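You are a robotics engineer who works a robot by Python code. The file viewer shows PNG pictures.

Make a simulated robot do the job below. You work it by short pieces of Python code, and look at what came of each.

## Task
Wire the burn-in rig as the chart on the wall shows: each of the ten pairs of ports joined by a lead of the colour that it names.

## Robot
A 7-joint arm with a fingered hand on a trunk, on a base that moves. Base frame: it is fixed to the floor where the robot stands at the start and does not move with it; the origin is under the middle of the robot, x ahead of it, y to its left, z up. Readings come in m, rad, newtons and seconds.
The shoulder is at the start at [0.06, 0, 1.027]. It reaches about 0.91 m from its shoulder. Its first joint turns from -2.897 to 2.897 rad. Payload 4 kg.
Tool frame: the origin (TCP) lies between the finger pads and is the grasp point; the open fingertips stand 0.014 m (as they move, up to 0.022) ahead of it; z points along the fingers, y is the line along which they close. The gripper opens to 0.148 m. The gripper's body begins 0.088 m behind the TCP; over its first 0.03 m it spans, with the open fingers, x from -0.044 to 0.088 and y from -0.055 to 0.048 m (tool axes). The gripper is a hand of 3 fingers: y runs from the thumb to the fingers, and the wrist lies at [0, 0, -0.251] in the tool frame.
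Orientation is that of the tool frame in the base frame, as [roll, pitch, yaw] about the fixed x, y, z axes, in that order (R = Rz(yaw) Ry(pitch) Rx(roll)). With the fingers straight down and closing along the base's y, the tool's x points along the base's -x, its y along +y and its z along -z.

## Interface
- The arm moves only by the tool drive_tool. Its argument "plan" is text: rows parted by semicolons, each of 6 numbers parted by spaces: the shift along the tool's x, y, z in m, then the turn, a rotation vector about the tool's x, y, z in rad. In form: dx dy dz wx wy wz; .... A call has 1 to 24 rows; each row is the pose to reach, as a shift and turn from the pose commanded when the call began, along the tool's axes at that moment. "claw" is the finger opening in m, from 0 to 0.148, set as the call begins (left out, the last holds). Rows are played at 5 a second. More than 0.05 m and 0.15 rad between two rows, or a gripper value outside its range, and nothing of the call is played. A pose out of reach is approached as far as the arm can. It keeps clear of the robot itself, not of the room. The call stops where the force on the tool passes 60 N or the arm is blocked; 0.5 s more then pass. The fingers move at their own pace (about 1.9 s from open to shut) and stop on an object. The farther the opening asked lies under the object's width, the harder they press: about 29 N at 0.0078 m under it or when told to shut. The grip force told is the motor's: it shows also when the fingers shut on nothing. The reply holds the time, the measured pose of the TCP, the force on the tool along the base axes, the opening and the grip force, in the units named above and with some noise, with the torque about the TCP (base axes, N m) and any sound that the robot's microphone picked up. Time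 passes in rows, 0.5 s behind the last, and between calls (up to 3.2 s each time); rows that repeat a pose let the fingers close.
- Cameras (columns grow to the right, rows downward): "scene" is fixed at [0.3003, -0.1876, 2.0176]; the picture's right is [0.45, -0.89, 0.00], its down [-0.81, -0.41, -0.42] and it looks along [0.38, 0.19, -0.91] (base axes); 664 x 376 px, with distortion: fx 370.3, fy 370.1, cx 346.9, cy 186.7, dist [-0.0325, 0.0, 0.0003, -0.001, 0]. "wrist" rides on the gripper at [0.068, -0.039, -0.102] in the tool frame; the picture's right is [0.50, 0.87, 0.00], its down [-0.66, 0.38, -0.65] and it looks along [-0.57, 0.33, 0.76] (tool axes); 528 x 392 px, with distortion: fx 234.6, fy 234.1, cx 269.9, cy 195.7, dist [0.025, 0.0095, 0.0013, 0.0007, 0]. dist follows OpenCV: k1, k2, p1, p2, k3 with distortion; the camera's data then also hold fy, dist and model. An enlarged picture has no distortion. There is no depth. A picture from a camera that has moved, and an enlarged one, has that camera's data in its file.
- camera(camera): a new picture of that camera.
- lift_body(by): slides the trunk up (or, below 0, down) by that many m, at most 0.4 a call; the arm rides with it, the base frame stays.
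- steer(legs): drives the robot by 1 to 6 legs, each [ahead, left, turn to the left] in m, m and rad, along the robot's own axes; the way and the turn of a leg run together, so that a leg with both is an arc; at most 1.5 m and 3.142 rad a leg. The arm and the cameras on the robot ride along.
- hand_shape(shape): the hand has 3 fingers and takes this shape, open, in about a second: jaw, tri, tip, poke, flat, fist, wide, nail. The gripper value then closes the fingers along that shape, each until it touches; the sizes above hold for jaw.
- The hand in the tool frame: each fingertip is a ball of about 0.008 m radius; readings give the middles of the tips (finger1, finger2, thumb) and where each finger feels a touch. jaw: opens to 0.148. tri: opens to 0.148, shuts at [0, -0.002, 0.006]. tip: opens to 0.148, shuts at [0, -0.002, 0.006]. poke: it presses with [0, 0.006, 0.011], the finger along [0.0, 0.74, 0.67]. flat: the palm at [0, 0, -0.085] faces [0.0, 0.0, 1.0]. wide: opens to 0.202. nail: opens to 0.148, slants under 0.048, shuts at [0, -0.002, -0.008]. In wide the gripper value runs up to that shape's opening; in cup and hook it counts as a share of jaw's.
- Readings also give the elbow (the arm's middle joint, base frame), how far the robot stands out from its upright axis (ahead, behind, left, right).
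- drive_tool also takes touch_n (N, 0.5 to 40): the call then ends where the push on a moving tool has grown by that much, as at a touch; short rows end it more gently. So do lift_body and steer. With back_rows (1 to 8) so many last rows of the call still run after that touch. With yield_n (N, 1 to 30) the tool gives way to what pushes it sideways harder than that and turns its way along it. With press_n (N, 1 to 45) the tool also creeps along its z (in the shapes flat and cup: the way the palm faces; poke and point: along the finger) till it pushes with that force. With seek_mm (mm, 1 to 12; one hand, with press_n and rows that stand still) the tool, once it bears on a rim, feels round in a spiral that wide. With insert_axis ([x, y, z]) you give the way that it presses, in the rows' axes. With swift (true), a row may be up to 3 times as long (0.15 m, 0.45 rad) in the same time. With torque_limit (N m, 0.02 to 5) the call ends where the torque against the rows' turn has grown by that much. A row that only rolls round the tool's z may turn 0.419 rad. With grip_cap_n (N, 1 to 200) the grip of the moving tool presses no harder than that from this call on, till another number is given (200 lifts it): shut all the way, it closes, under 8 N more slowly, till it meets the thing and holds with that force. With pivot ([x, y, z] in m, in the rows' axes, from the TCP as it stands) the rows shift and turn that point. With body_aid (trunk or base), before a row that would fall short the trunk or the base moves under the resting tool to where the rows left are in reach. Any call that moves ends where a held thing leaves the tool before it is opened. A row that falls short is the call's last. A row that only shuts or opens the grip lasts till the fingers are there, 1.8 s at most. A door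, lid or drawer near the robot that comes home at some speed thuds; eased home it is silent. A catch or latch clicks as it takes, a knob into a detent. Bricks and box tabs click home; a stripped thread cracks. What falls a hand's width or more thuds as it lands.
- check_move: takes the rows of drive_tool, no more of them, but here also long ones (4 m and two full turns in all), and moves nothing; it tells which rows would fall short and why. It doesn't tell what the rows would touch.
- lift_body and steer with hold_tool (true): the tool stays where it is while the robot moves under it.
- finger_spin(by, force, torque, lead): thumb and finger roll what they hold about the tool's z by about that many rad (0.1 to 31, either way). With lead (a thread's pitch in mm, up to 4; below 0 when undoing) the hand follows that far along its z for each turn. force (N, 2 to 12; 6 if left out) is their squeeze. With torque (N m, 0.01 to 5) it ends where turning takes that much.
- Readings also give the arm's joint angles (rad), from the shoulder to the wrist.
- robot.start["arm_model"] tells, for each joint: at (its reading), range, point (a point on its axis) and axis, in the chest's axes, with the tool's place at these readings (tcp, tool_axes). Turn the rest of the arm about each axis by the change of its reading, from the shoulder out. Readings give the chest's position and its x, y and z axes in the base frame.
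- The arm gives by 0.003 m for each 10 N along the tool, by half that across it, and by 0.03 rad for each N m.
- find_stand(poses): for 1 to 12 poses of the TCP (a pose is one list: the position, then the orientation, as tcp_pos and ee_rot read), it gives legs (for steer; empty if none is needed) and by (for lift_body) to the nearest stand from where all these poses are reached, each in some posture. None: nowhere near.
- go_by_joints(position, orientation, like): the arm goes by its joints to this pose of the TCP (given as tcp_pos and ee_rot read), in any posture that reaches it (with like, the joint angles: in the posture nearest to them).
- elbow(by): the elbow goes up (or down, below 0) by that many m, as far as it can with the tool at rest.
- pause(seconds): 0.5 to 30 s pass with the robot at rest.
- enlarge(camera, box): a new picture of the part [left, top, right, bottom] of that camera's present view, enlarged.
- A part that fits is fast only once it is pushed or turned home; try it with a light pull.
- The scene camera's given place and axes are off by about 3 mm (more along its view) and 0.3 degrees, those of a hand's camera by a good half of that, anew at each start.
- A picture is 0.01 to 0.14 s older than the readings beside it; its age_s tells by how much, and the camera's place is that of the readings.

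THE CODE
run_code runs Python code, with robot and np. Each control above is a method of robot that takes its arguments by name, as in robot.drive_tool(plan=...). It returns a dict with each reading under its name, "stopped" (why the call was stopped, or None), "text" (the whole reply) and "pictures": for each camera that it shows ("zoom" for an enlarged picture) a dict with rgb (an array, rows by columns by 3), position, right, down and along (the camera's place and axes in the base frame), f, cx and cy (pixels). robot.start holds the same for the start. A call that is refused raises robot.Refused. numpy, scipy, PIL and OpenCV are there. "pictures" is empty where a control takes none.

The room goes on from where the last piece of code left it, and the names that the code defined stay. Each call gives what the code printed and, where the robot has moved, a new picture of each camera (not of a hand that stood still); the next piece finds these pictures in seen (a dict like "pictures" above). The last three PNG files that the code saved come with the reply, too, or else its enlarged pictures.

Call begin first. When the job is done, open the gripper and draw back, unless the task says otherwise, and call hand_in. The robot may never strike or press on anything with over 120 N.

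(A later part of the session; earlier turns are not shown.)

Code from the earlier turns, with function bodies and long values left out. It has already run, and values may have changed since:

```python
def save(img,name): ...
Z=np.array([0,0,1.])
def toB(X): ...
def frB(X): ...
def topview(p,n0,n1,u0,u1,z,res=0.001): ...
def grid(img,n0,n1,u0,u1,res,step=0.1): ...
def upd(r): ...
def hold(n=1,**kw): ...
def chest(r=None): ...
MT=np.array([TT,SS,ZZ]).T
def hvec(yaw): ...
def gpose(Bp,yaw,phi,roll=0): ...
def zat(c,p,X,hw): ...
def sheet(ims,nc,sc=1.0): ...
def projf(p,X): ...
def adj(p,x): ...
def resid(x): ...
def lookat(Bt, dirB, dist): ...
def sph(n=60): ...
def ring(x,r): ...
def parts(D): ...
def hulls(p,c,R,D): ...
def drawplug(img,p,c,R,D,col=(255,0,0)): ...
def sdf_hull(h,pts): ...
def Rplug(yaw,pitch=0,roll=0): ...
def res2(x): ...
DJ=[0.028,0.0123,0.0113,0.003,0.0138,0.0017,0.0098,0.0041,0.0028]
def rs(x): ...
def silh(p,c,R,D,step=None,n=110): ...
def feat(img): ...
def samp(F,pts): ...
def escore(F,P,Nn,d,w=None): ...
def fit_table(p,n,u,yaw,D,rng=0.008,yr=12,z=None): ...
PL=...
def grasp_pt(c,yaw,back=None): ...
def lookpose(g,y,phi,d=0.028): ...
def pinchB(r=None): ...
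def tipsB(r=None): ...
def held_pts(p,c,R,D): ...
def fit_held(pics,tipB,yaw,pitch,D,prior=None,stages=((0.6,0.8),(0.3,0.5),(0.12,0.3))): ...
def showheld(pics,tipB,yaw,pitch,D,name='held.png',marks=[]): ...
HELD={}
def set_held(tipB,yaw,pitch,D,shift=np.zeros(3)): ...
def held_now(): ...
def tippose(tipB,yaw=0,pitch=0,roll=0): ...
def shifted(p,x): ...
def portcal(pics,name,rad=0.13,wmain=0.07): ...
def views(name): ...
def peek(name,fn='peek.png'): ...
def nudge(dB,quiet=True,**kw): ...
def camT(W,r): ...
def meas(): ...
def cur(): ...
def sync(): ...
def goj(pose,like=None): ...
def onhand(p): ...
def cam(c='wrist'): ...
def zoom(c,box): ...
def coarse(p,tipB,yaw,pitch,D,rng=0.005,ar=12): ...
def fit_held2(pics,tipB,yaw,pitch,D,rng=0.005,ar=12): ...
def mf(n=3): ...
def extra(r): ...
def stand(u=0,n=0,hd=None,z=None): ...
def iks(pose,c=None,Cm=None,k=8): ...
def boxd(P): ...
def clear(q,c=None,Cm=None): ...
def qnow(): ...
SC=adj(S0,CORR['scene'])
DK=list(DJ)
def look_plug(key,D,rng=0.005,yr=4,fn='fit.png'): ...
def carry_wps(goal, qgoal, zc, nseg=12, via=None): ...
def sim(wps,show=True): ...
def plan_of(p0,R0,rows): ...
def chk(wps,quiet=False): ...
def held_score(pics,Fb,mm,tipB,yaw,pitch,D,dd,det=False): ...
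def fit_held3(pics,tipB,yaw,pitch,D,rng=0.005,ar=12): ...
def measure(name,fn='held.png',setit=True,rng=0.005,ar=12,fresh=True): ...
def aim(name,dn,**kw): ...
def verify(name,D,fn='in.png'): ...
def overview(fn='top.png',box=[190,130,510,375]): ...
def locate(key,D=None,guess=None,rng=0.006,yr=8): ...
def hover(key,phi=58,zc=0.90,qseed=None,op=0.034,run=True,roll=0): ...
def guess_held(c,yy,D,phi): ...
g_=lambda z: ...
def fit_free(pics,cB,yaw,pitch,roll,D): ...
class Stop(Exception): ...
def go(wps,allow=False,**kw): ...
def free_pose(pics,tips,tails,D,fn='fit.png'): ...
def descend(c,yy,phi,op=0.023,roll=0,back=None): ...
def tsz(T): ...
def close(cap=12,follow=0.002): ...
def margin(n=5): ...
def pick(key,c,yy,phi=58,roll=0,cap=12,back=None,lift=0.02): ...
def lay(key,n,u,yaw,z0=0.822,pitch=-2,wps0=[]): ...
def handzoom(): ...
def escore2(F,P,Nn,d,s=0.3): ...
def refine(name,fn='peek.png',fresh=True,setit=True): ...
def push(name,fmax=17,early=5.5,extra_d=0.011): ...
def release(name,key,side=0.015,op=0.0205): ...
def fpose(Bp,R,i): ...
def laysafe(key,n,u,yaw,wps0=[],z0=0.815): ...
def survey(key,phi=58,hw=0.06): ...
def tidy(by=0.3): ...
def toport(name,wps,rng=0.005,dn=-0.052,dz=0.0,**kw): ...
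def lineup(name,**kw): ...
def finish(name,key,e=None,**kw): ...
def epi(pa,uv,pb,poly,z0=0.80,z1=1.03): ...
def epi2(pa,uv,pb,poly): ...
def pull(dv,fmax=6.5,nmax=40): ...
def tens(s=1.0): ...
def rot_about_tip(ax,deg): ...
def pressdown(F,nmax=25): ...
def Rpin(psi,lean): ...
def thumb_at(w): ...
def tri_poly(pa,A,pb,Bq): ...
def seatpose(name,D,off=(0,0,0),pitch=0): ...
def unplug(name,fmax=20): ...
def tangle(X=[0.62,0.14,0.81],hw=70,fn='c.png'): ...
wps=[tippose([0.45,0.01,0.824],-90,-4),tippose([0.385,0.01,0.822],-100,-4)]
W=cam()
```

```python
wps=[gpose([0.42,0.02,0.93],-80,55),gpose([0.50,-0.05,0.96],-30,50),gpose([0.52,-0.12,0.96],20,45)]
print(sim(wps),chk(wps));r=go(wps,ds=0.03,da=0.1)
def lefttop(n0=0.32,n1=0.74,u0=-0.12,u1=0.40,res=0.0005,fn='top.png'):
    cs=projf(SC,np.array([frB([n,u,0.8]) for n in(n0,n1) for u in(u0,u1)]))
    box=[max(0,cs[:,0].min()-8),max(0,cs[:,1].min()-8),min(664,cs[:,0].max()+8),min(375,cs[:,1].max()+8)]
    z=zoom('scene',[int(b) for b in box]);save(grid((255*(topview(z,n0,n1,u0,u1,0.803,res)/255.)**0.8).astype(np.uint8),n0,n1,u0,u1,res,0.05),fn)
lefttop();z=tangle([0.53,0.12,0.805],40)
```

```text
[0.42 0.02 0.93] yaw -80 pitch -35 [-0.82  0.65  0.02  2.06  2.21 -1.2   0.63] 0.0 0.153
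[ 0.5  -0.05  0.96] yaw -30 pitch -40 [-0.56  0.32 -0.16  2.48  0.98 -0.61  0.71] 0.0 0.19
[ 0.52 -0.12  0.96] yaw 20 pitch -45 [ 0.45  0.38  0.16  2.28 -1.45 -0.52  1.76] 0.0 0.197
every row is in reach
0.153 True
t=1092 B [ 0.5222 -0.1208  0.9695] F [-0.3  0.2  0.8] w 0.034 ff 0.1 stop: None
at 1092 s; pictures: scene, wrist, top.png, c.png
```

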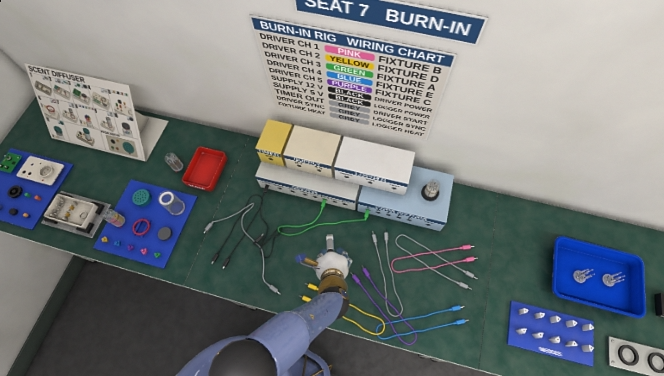

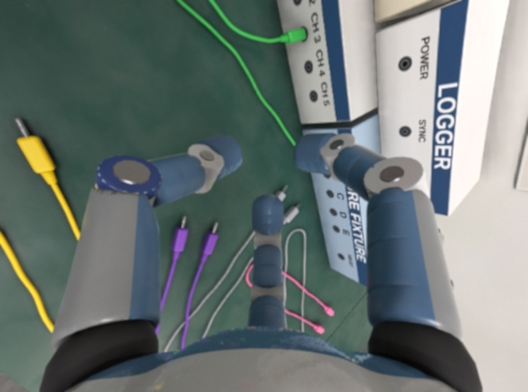

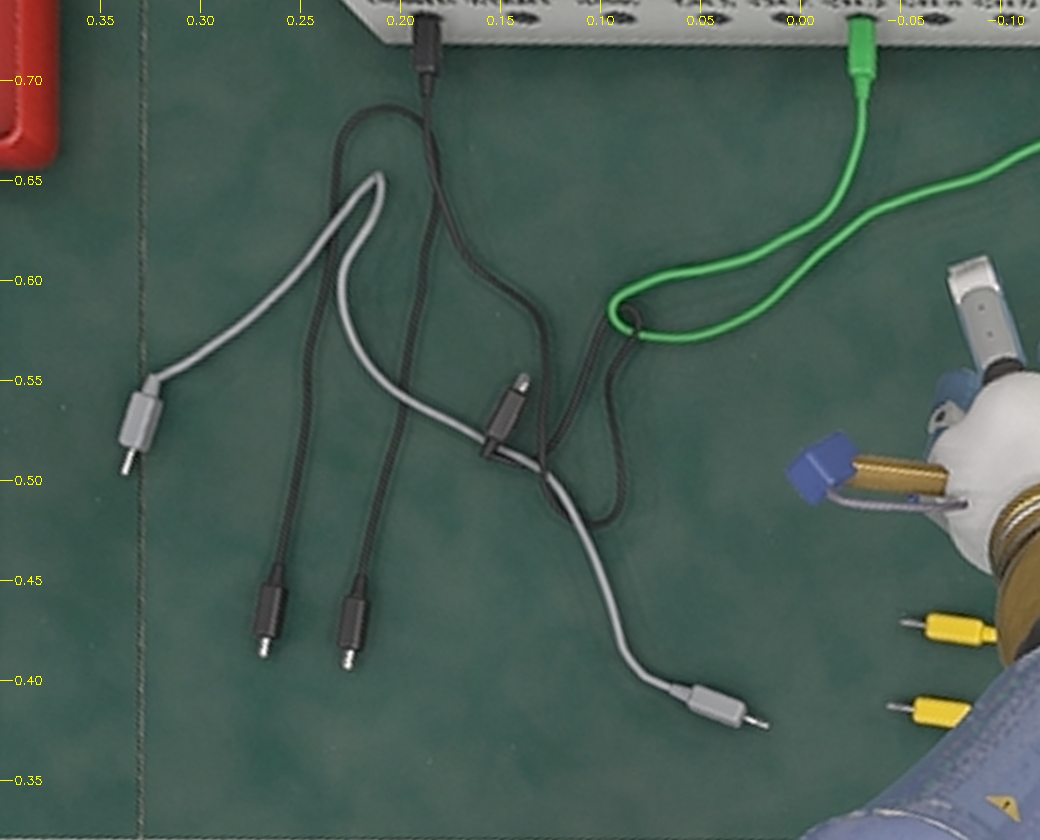

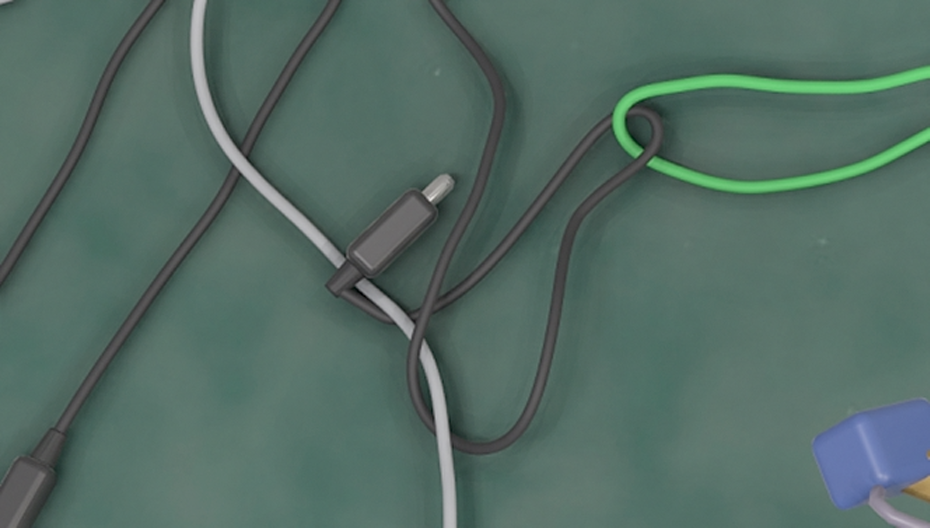

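```python
z,c,yy,sc=locate('g1b',guess=(0.387,0.042,-110))
z,c2,y2,sc=locate('g1a',guess=(0.529,0.328,165))
z,c2,y2,sc=locate('k2b',guess=(0.532,0.146,-27))
ok=hover('g1b',55,0.93,np.array([-0.74,1.09,0.14,1.7,2.38,-1.43,0.88]))
if ok: tidy();c,yy,sc=look_plug('g1b',DJ)
```

```text
scene g1b [0.3868 0.0406 0.8062] -110.9 0.82
scene g1a [0.5284 0.3278 0.8062] 162.1 0.85
scene k2b [0.5318 0.1452 0.8062] -27.7 0.51
q goal [-0.41  0.99  0.47  1.73  2.33 -1.57  0.99] 1.286027553998511e-07 {'wrist': 0.093, 'fore': 0.093, 'palm': 0.032, 'cam': 0.089}
would fall short: row 3, 4, 5, 6, 7, 8, 9, 10, 11 (row 3: joint 4 at its end (1 is at the shoulder); short by 0.012 m and 0.157 rad; another posture of the arm reaches the last pose; with body_aid the robot looks for a place from which the rows are in reach)
least clearance 0.053
at 1092 s; pictures: scene, wrist, 1617_zoom.png, 1618_zoom.png, 1619_zoom.png
```

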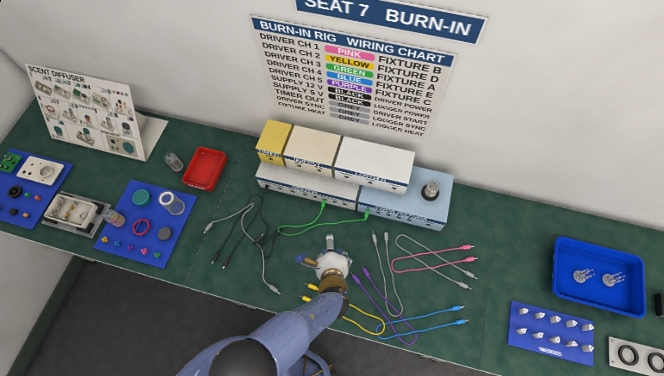

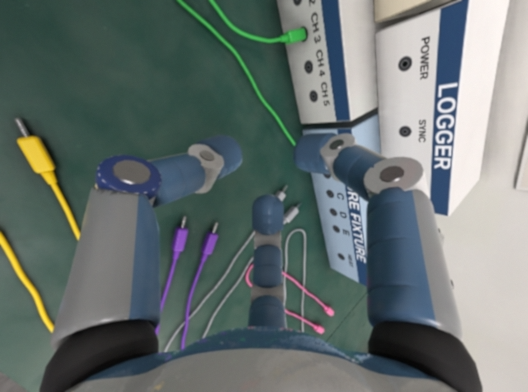

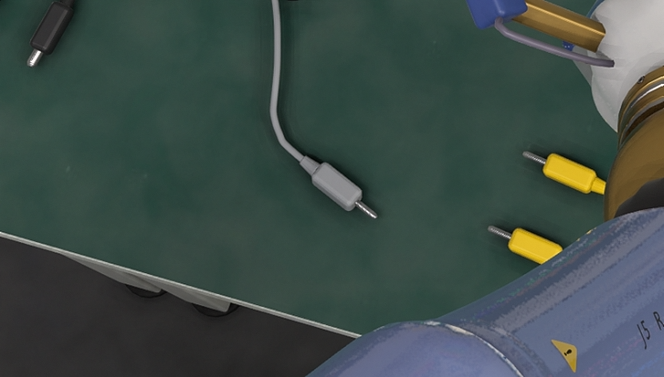

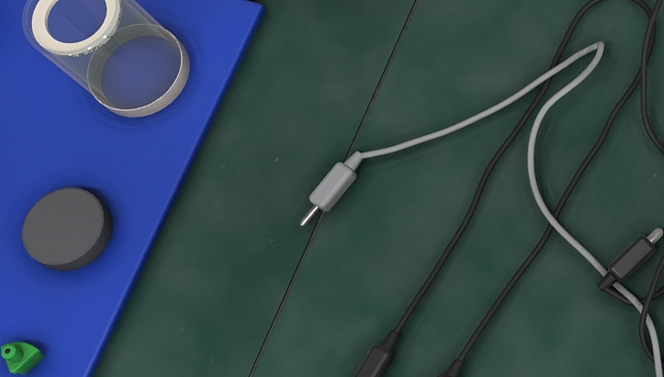

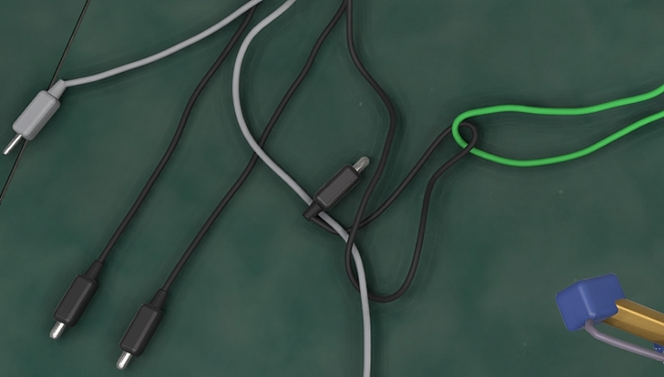

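```python
print(np.round(qnow(),2))
r=goj(gpose([0.43,0.02,0.98],-90,55),[-0.6,0.6,0.14,2.0,2.2,-1.3,0.8])
ok=hover('g1b',55,0.93)
if ok: tidy();c,yy,sc=look_plug('g1b',DJ)
```

```text
[ 0.38  0.38  0.08  2.28 -1.44 -0.55  1.75]
t=1096 B [0.4297 0.0207 0.9898] F [0.  1.1 0.8] w 0.0346 ff 0.1 stop: None
[-0.595  0.616  0.234  1.909  2.274 -1.449  0.588]
q goal [-0.42  0.99  0.48  1.72  2.33 -1.57  0.99] 1.295489148810574e-07 {'wrist': 0.093, 'fore': 0.093, 'palm': 0.032, 'cam': 0.089}
every row is in reach
least clearance 0.053
t=1100 B [0.404  0.0448 0.8409] F [ 0.  -0.3  0.8] w 0.0346 ff 0.0 stop: None
[-0.63  1.05  0.17  1.63  2.48 -1.42  0.85]
elbow [0.338 0.118 1.254] [-0.63  1.05  0.17  1.63  2.48 -1.41  0.85] None ['out of reach, approached as far as the arm can: row 1'] tcp-cmd [ 0.  -1.4  0.3]
plug g1b [0.3884 0.042  0.8062] -111.3 score 0.71 vs map [1.6 1.4] -0.3
at 1101 s; pictures: scene, wrist, fit.png
```

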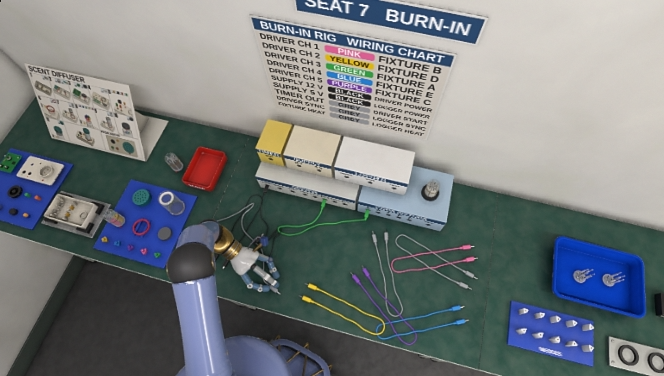

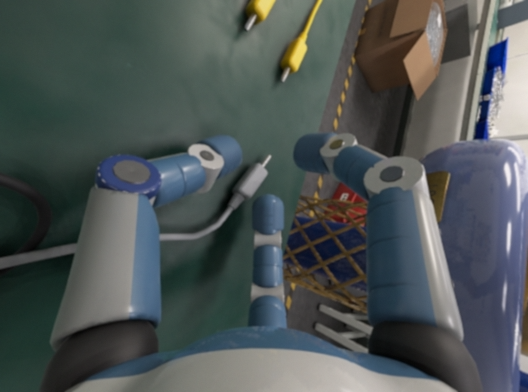

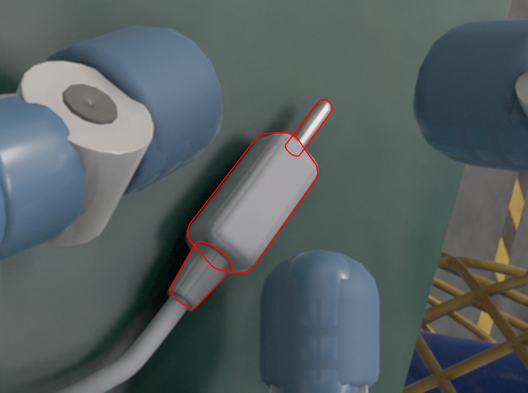

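```python
m=pick('g1b',c,yy,55,lift=0.012,cap=15);m=margin(4)
```

```text
down at pinch z 0.8075 F [ 1.3 -0.4  4.3] w 0.0189 touch [None, [-13.4, 16.8, 9.6], [-13.5, -12.8, 14.3]]
closed: w 0.0128 ff 15.1 F [ 0.5 -1.2  4.6] tips [[5.4, -0.4, 3.9], [-5.1, 12.6, 3.5], [-6.4, -10.9, 4.5]] touch [[2.8, 1.0, 12.2], [-4.5, 6.6, 3.8], [-4.7, -5.9, 4.2]]
margin 3.3 mm top ahead 4.5 touch [[-1.3, -0.8, 6.9], [-5.7, 6.2, 3.9], [-6.7, -5.3, 4.8]] top tip [ 3.8 -1.8  4.3] w 0.0117 ff 11.0
margin 3.0 mm top ahead 4.1 touch [[-1.8, -1.7, 7.2], [-6.1, 5.8, 4.1], [-6.5, -5.5, 5.5]] top tip [ 3.8 -1.8  4.3] w 0.0117 ff 10.1
at 1120 s; pictures: scene, wrist
```

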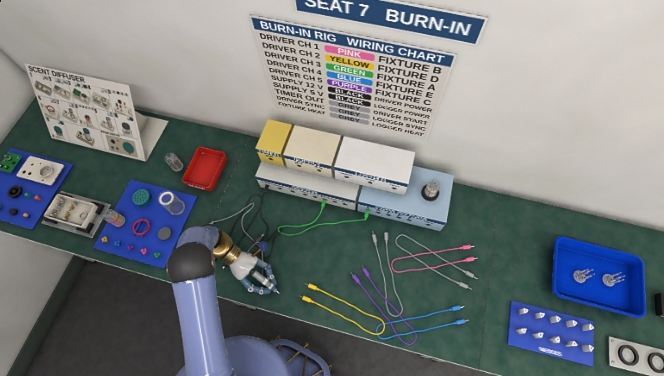

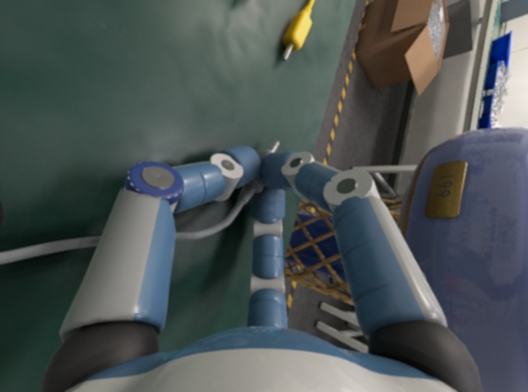

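```python
def inhand(fn='held.png',setit=True):
    r=upd(robot.pause(seconds=0.5));tb,y,pi=held_now();D=HELD['D']
    W=cam();zp=zat('wrist',W,frB(tb)-Rplug(y,pi)[:,0]*0.016,70);zq=zat('scene',SC,frB(tb)-Rplug(y,pi)[:,0]*0.016,40)
    res=fit_held3([zp,zq],tb,y,pi,D,0.005,12);print(res)
    showheld([zp,zq],*res[:3],D,fn)
    if setit:
        set_held(*res[:3],D);a=MT.T@HELD['ax'];up=np.array([a[2],0,-a[0]]);T=np.array(r['fingertips'])@MT*1e3
        print('tips above plug axis',np.round((T-MT.T@HELD['tip']*1e3)@up,1),'behind the pin tip',np.round((T-MT.T@HELD['tip']*1e3)@a,1))
    return res
res=inhand()
```

```text
(array([0.3776, 0.0158, 0.811 ]), np.float64(-106.75761347200536), np.float64(-1.9973455758815326), array([0.46, 0.53, 0.76, 0.21], dtype=float32))
held: tip(t,s,z) [ 6.344   0.4607 38.7053] ax [ 0.5429 -0.079   0.8361] phi 57.0
tips above plug axis [16.5  8.2  8.2] behind the pin tip [-30.  -37.3 -34.8]
at 1121 s; pictures: scene, wrist, held.png
```

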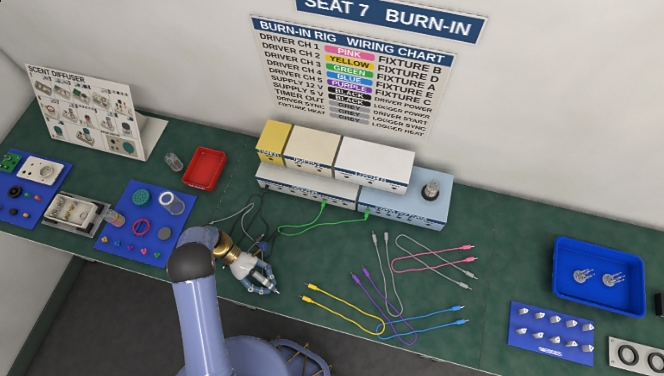

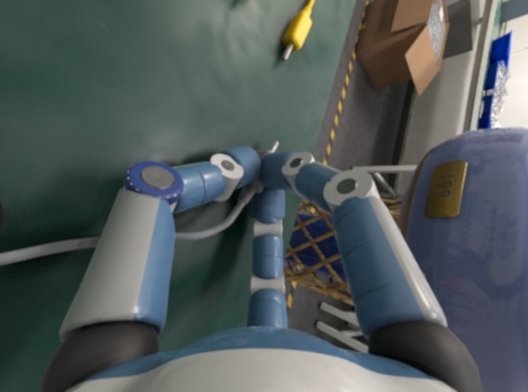

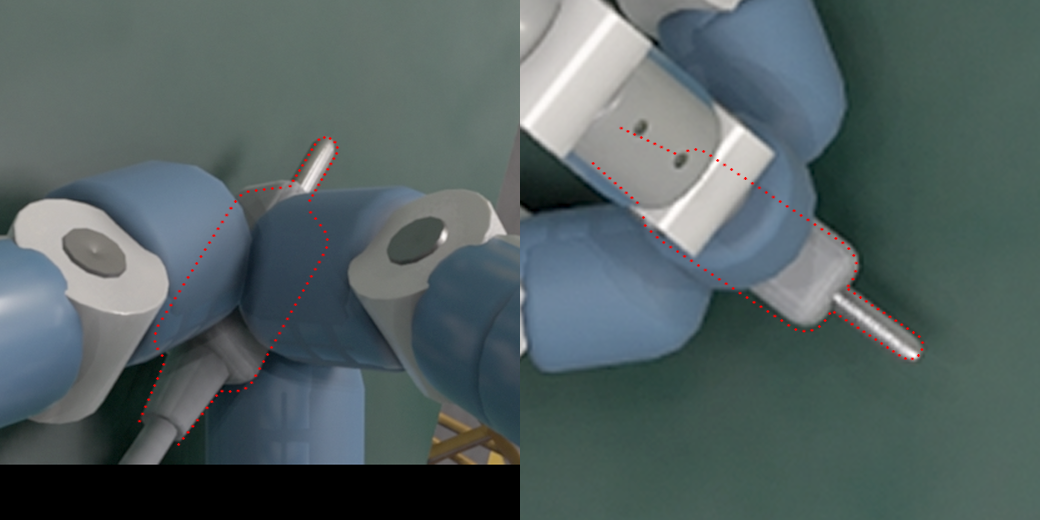

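```python
r=nudge([0,0,-0.004],ds=0.002);r=nudge([0,0,-0.002],ds=0.002);print(mf(2)[0])
hold(1,claw=0.021);hold(2);tb,y,pi=held_now();HELD.clear();cc=tb-toB(hvec(y))*0.0278;PL['g1b']=(cc[0],cc[1],y)
nudge([0,0,0.015],ds=0.005)
r=go(lookpose(grasp_pt([cc[0],cc[1],0.8095],y),y,58),claw=0.034,ds=0.01);c,yy,sc=look_plug('g1b',DJ)
g,r=descend(c,yy,58);print(tipsB())
p,R=cur()
r=go([(p-Z*0.001,R),(p-Z*0.002,R),(p-Z*0.002,R)],claw=0.006,grip_cap_n=15,quiet=True,tol=0.01);r=hold(4);r=hold(3)
print('closed: w',r['width'],'ff',r['finger_force'],'F',np.round(toB(r['mean force']),1),'tips',tsz(r['fingertips']),'touch',tsz(r.get('touch')));print(tipsB())
```

```text
[ 0.2214 -0.16   -0.07  ]
t=1127 B [0.4015 0.0511 0.8404] F [-0.5  0.   0.9] w 0.0366 ff 0.1 stop: None
plug g1b [0.3854 0.0437 0.8062] -112.1 score 0.31 vs map [-0.2  1.4] -5.3
down at pinch z 0.8055 F [ 0.7 -0.3  3.9] w 0.0163 touch [None, [-4.9, 6.7, 5.3], [-11.8, -10.4, 12.4]]
[[0.3855 0.0416 0.8282]
 [0.3776 0.0564 0.8102]
 [0.4016 0.0454 0.8073]]
closed: w 0.0154 ff 15.2 F [-0.  -0.8  4. ] tips [[7.9, 0.1, 1.2], [-4.4, 11.6, 4.3], [-5.9, -10.9, 3.8]] touch [[2.4, -0.9, 4.5], [-3.2, 6.2, 3.4], [-6.3, -5.9, 5.6]]
[[0.3872 0.046  0.8215]
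 [0.3779 0.0539 0.8094]
 [0.3993 0.0465 0.8084]]
at 1141 s; pictures: scene, wrist, fit.png
```

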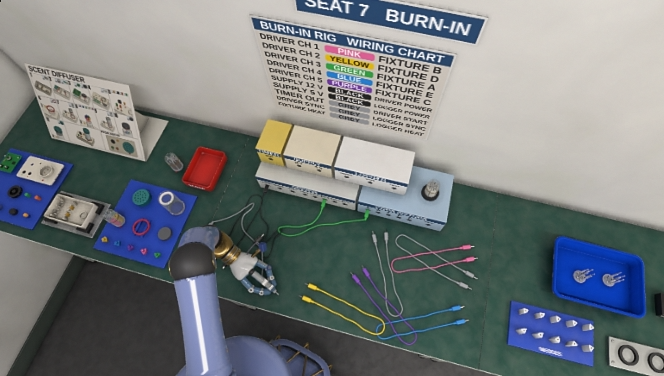

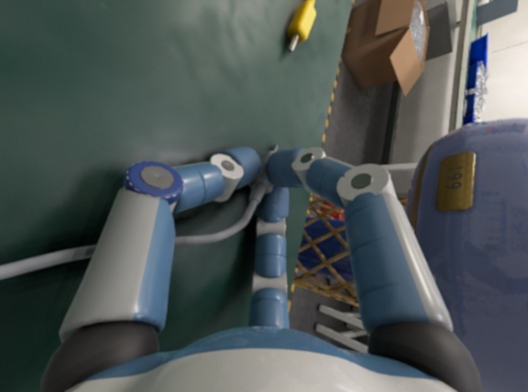

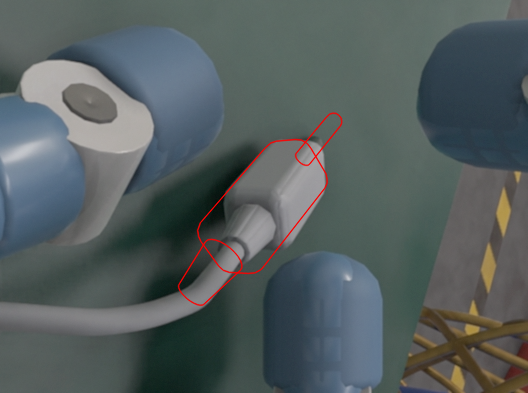

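```python
guess_held(c,yy,DJ,58)
r=nudge([0,0,0.012],ds=0.004);m=margin(3)
r=upd(robot.pause(seconds=0.5));tb,y,pi=held_now()
W=cam();zp=zat('wrist',W,frB(tb)-Rplug(y,pi)[:,0]*0.016,70);zq=zat('scene',SC,frB(tb)-Rplug(y,pi)[:,0]*0.016,40)
showheld([zp,zq],tb,y,pi,DJ,'held.png')
```

```text
margin 8.3 mm top ahead 3.9 touch [[3.7, -0.4, 4.2], [-3.9, 5.4, 4.9], [-7.1, -6.5, 4.0]] top tip [ 8.1 -1.6  1.9] w 0.0153 ff 10.9
at 1144 s; pictures: scene, wrist, held.png
```

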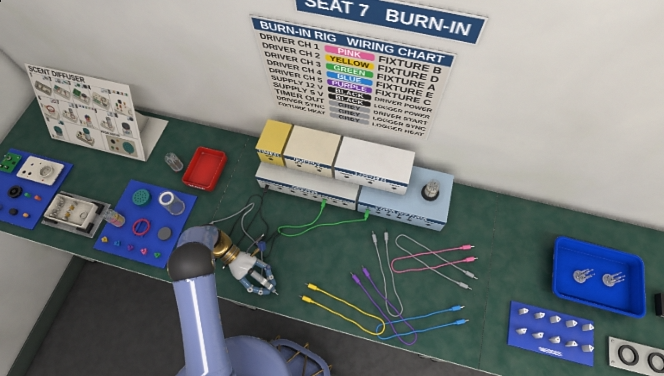

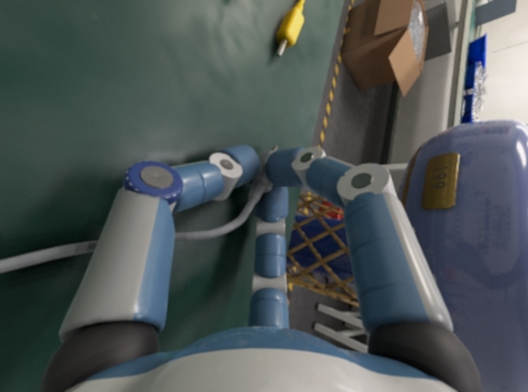

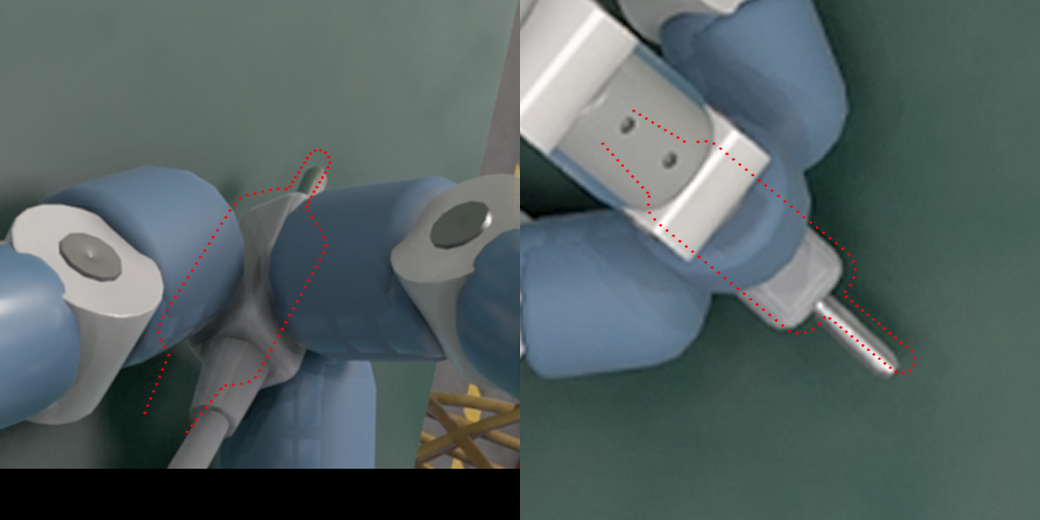

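```python
tb,y,pi=held_now()
res=fit_held3([zp,zq],tb+[0,0.001,-0.002],y-5,pi-10,DJ,0.005,12);print(res);showheld([zp,zq],*res[:3],DJ,'held.png');set_held(*res[:3],DJ)
print(held_now())
pi=held_now()[2]
wps=[tippose([0.42,-0.02,0.84],-100,pi),tippose([0.47,-0.12,0.89],-95,pi),tippose([0.49,-0.22,0.95],-90,pi),tippose([0.49,-0.32,1.0],-90,pi),tippose([0.49,-0.45,1.04],-90,pi)]
print(sim(wps),chk(wps));m=margin(3)
```

```text
(array([0.3734, 0.0203, 0.8092]), np.float64(-120.55249321322134), np.float64(-22.91806957381276), array([0.58, 0.22, 0.68, 0.21], dtype=float32))
held: tip(t,s,z) [ 3.6374  2.2973 37.4854] ax [0.1526 0.1353 0.979 ] phi 81.1
(array([0.3734, 0.0203, 0.8092]), np.float64(-120.55249321322135), np.float64(-22.91806957381276))
[0.424 0.013 0.846] yaw -100 pitch -23 [-0.65  0.97  0.17  1.84  2.19 -1.33  0.89] 0.0 0.063
[ 0.471 -0.087  0.896] yaw -95 pitch -23 [-0.48  0.8   0.09  1.96  1.99 -1.21  0.73] 0.0 0.113
[ 0.488 -0.187  0.956] yaw -90 pitch -23 [-0.31  0.61 -0.    2.08  1.78 -1.05  0.58] 0.0 0.173
[ 0.488 -0.287  1.006] yaw -90 pitch -23 [-0.13  0.49 -0.09  2.07  1.68 -0.92  0.4 ] 0.0 0.223
[ 0.488 -0.417  1.046] yaw -90 pitch -23 [ 0.1   0.49 -0.17  1.89  1.63 -0.71  0.17] 0.0 0.263
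every row is in reach
0.063 True
margin 7.9 mm top ahead 0.6 touch [[3.0, -0.3, 3.9], [-3.1, 5.4, 5.2], [-6.8, -6.7, 3.9]] top tip [ 9.3 -0.5  2.8] w 0.0153 ff 10.7
at 1145 s; pictures: scene, wrist, held.png
```

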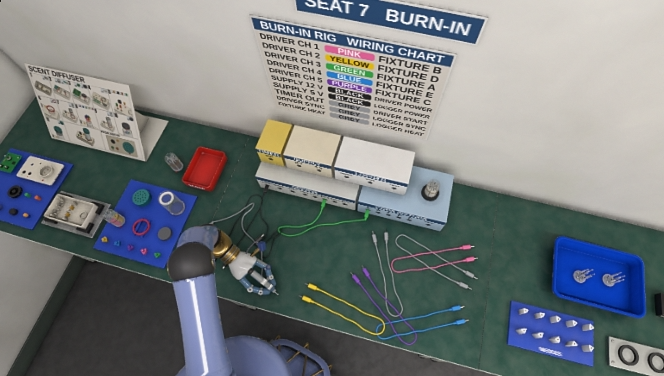

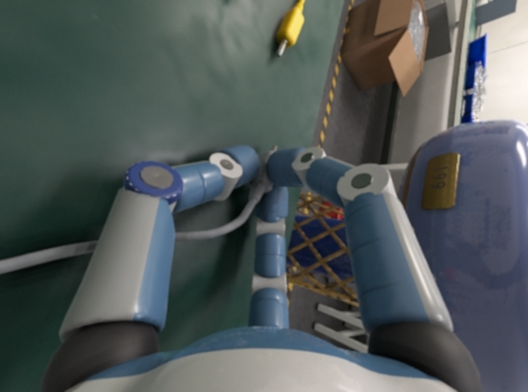

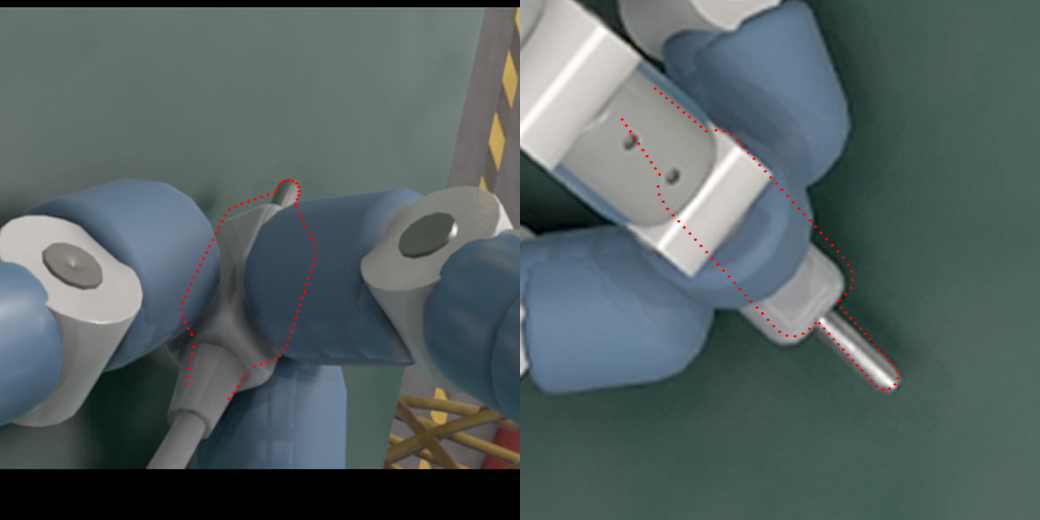

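```python
r=go(wps[:2],ds=0.005,da=0.04,touch_n=2.5);m=margin(2)
if not r['stopped']: r=go(wps[2],ds=0.005,da=0.04,touch_n=2.5);m=margin(2)
z=tangle([0.52,0.1,0.81],80)
```

```text
t=1154 B [ 0.4699 -0.0851  0.9083] F [-0.3  0.6  0.3] w 0.015 ff 10.5 stop: None
margin 6.8 mm top ahead 1.3 touch [[2.2, -0.2, 4.6], [-3.6, 5.7, 4.8], [-5.9, -6.0, 3.8]] top tip [ 8.  -0.3  2.6] w 0.0155 ff 10.9
t=1160 B [ 0.486  -0.1872  0.9702] F [ 0.1  0.3 -0.4] w 0.0152 ff 10.5 stop: None
margin 6.6 mm top ahead 0.9 touch [[2.0, 0.0, 4.2], [-3.3, 5.4, 4.8], [-5.9, -6.1, 4.0]] top tip [ 7.2 -0.8  2.3] w 0.0152 ff 10.1
at 1161 s; pictures: scene, wrist, c.png
```

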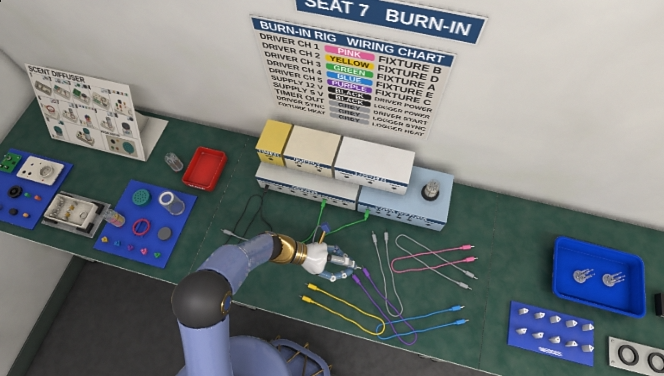

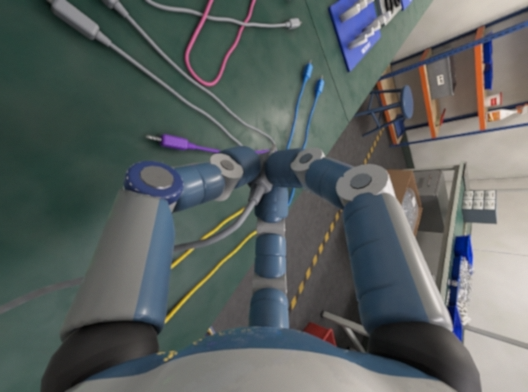

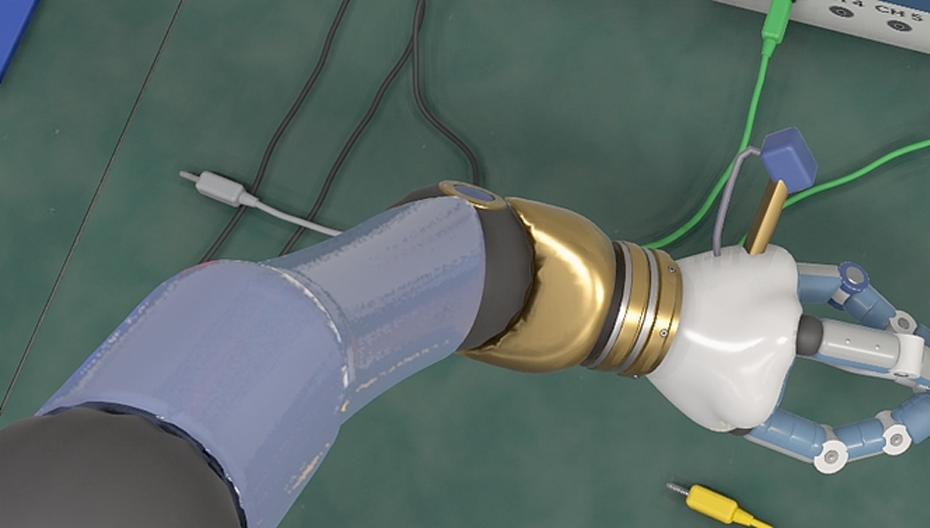

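```python
w2=[tippose([0.52,-0.21,0.94],-60,pi),tippose([0.54,-0.20,0.92],-25,pi)]
print(sim(w2),chk(w2));r=go(w2,ds=0.01,da=0.06,touch_n=2.5);m=margin(2)
z=tangle([0.53,0.05,0.81],75)
```

```text
[ 0.501 -0.182  0.946] yaw -60 pitch -23 [-0.34  0.51 -0.14  2.39  1.01 -0.82  0.92] 0.0 0.163
[ 0.509 -0.188  0.926] yaw -25 pitch -23 [ 0.08  0.55 -0.16  2.51 -0.21 -0.95  1.23] 0.0 0.143
every row is in reach
0.143 True
t=1166 B [ 0.5087 -0.1869  0.939 ] F [-0.8  0.2 -0.9] w 0.0148 ff 10.3 stop: None
margin 6.8 mm top ahead 1.0 touch [[1.2, 0.4, 4.3], [-5.2, 6.4, 4.6], [-6.1, -5.8, 4.2]] top tip [ 6.8 -0.5  2.6] w 0.0147 ff 10.5
at 1167 s; pictures: scene, wrist, c.png
```

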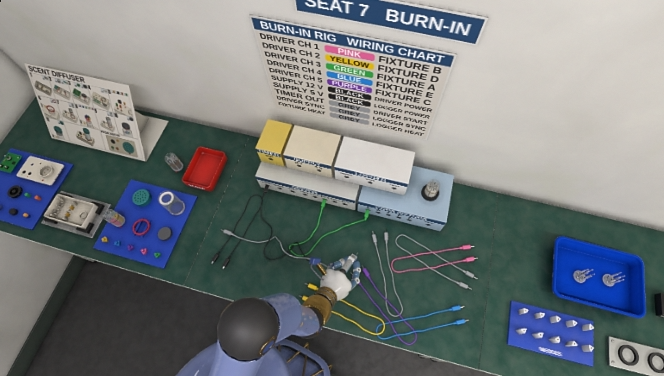

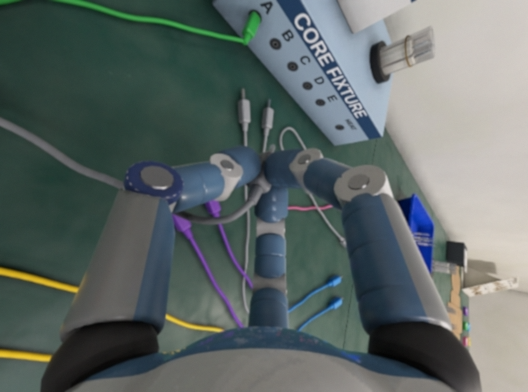

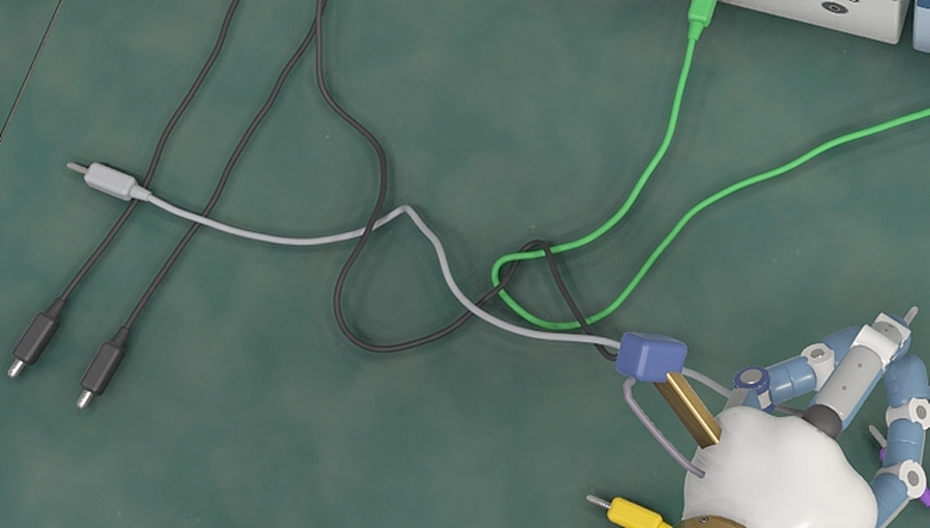

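```python
w2=[tippose([0.535,-0.27,0.95],-25,pi)]
print(sim(w2),chk(w2));r=go(w2,ds=0.005,da=0.06,touch_n=2.0);m=margin(2)
z=tangle([0.53,0.0,0.81],70)
```

```text
[ 0.504 -0.258  0.956] yaw -25 pitch -23 [ 0.27  0.48 -0.19  2.41 -0.51 -0.82  1.35] 0.0 0.173
every row is in reach
0.173 True
t=1170 B [ 0.5018 -0.2573  0.9678] F [ 0.6 -0.5 -0.8] w 0.0141 ff 10.2 stop: None
margin 6.4 mm top ahead 0.8 touch [[1.5, 0.7, 4.2], [-3.7, 5.2, 5.1], [-6.1, -5.9, 3.9]] top tip [ 6.8 -0.5  2.6] w 0.014 ff 10.3
at 1172 s; pictures: scene, wrist, c.png
```

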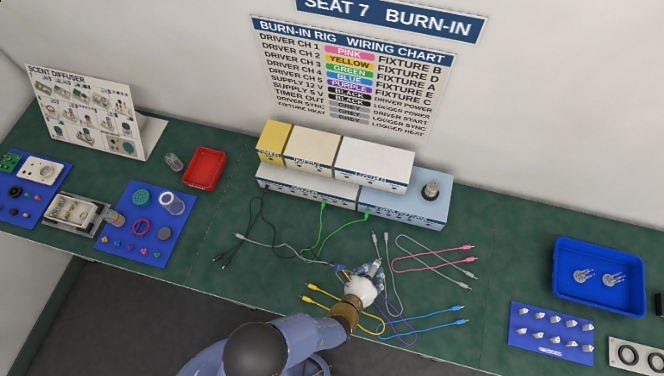

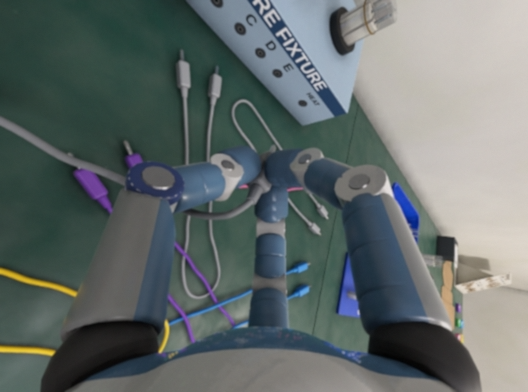

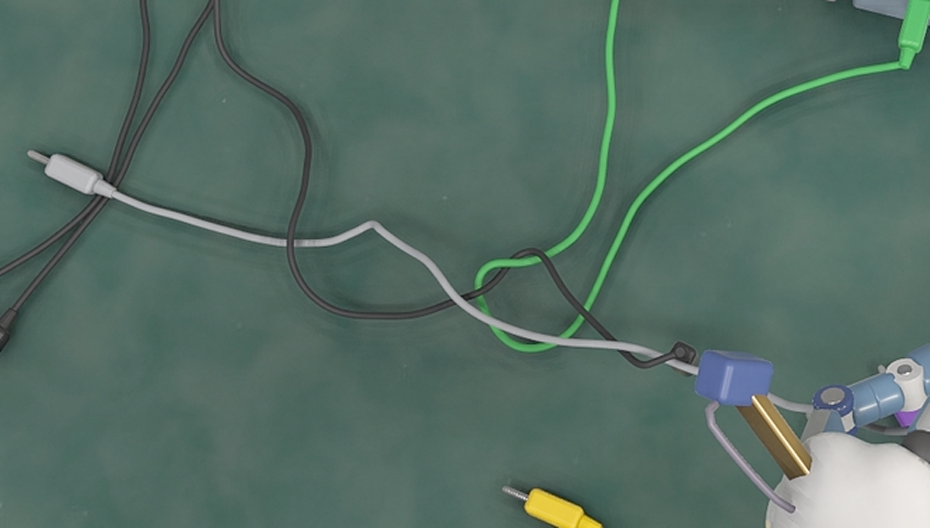

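```python
w2=[tippose([0.51,-0.27,0.91],-25,pi),tippose([0.50,-0.25,0.865],-25,pi)]
print(sim(w2),chk(w2));r=go(w2,ds=0.005,da=0.06,touch_n=2.0);m=margin(2)
z=tangle([0.53,-0.05,0.81],60)
```

```text
[ 0.479 -0.258  0.916] yaw -25 pitch -23 [ 0.31  0.6  -0.2   2.46 -0.5  -0.99  1.28] 0.0 0.133
[ 0.469 -0.238  0.871] yaw -25 pitch -23 [ 0.3   0.76 -0.17  2.48 -0.4  -1.15  1.19] 0.0 0.088
every row is in reach
0.088 True
t=1177 B [ 0.467  -0.2375  0.8841] F [-0.  -0.1 -0.7] w 0.0141 ff 10.3 stop: None
margin 6.7 mm top ahead 0.7 touch [[1.5, 0.9, 4.2], [-4.7, 5.8, 5.3], [-5.9, -5.6, 3.9]] top tip [ 6.8 -0.5  2.6] w 0.0141 ff 10.4
at 1178 s; pictures: scene, wrist, c.png
```

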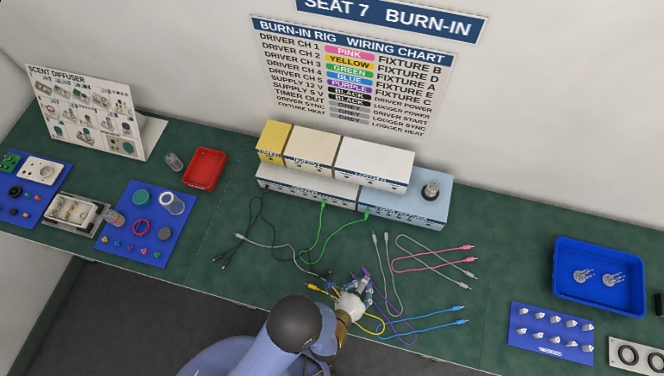

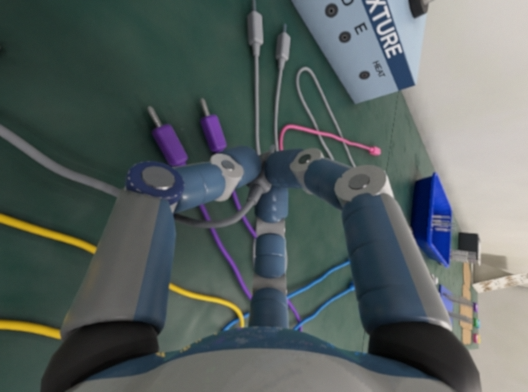

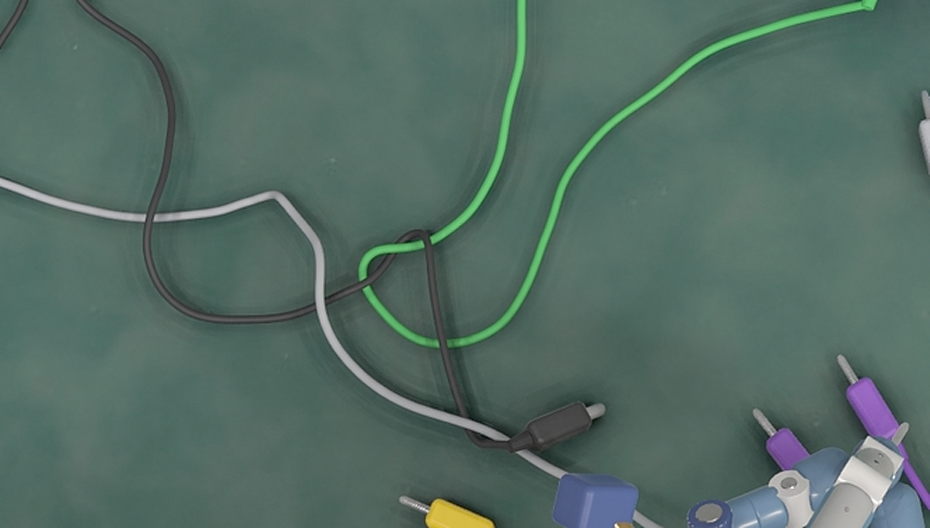

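```python
print(toB(chest()[0]),[j['range'] for j in robot.start['arm_model']['joints']] if 'joints' in robot.start['arm_model'] else robot.start['arm_model'].keys())
w2=[tippose([0.48,-0.17,0.885],10,-35),tippose([0.44,-0.04,0.88],45,-35),tippose([0.40,0.06,0.86],70,-30),tippose([0.395,0.13,0.84],85,-23)]
print(sim(w2),chk(w2))
z,c,yy,sc=locate('k2b',guess=(0.475,-0.10,-55),rng=0.015,yr=15);save(drawplug(g_(z),z,frB(c),Rplug(yy),DK),'a.png')
```

```text
[-0.0001 -0.0013  1.117 ] dict_keys(['at', 'range', 'point', 'axis', 'slides', 'tcp', 'tool_axes'])
[ 0.45  -0.178  0.898] yaw 10 pitch -35 [ 0.38  0.56 -0.23  2.35 -1.37 -0.85  1.51] 0.0 0.133
[ 0.419 -0.064  0.893] yaw 45 pitch -35 [ 0.3   0.58 -0.16  2.32 -1.8  -0.93  1.46] 0.0 0.128
[0.391 0.029 0.87 ] yaw 70 pitch -30 [ 0.19  0.71 -0.07  2.28 -1.94 -0.99  1.31] 0.0 0.098
[0.394 0.097 0.846] yaw 85 pitch -23 [ 0.08  0.88  0.01  2.11 -2.01 -1.07  1.27] 0.0 0.063
every row is in reach
0.063 True
scene k2b [ 0.4736 -0.1051  0.8062] -53.5 0.52
at 1178 s; pictures: scene, wrist, a.png
```

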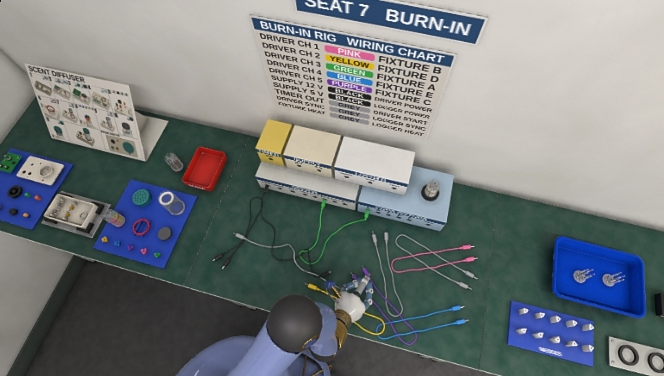

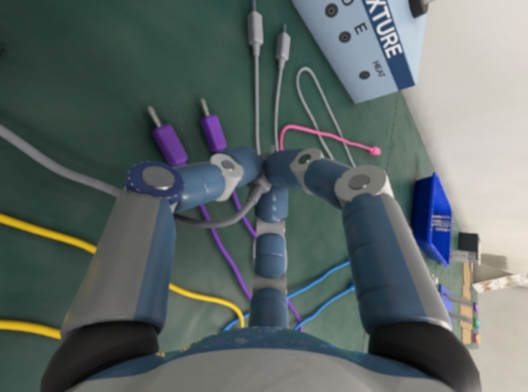

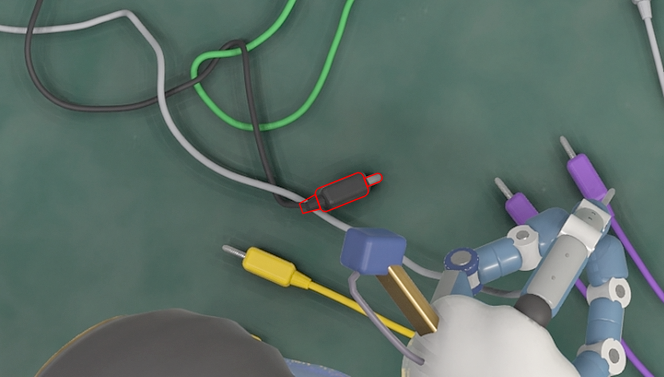

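```python
r=go(w2[:3],ds=0.006,da=0.05,touch_n=2.5);m=margin(2);print(np.round(qnow(),2))
z=tangle([0.47,0.0,0.81],65)
```

```text
t=1191 B [0.3922 0.0297 0.8806] F [ 0.1 -0.1  0.6] w 0.0133 ff 10.4 stop: None
margin 6.3 mm top ahead -0.2 touch [[0.9, -0.8, 3.9], [-4.7, 6.4, 5.0], [-6.0, -5.9, 4.8]] top tip [ 6.8 -0.5  2.6] w 0.0131 ff 10.6
[ 0.15  0.7  -0.11  2.27 -1.94 -1.02  1.3 ]
at 1192 s; pictures: scene, wrist, c.png
```

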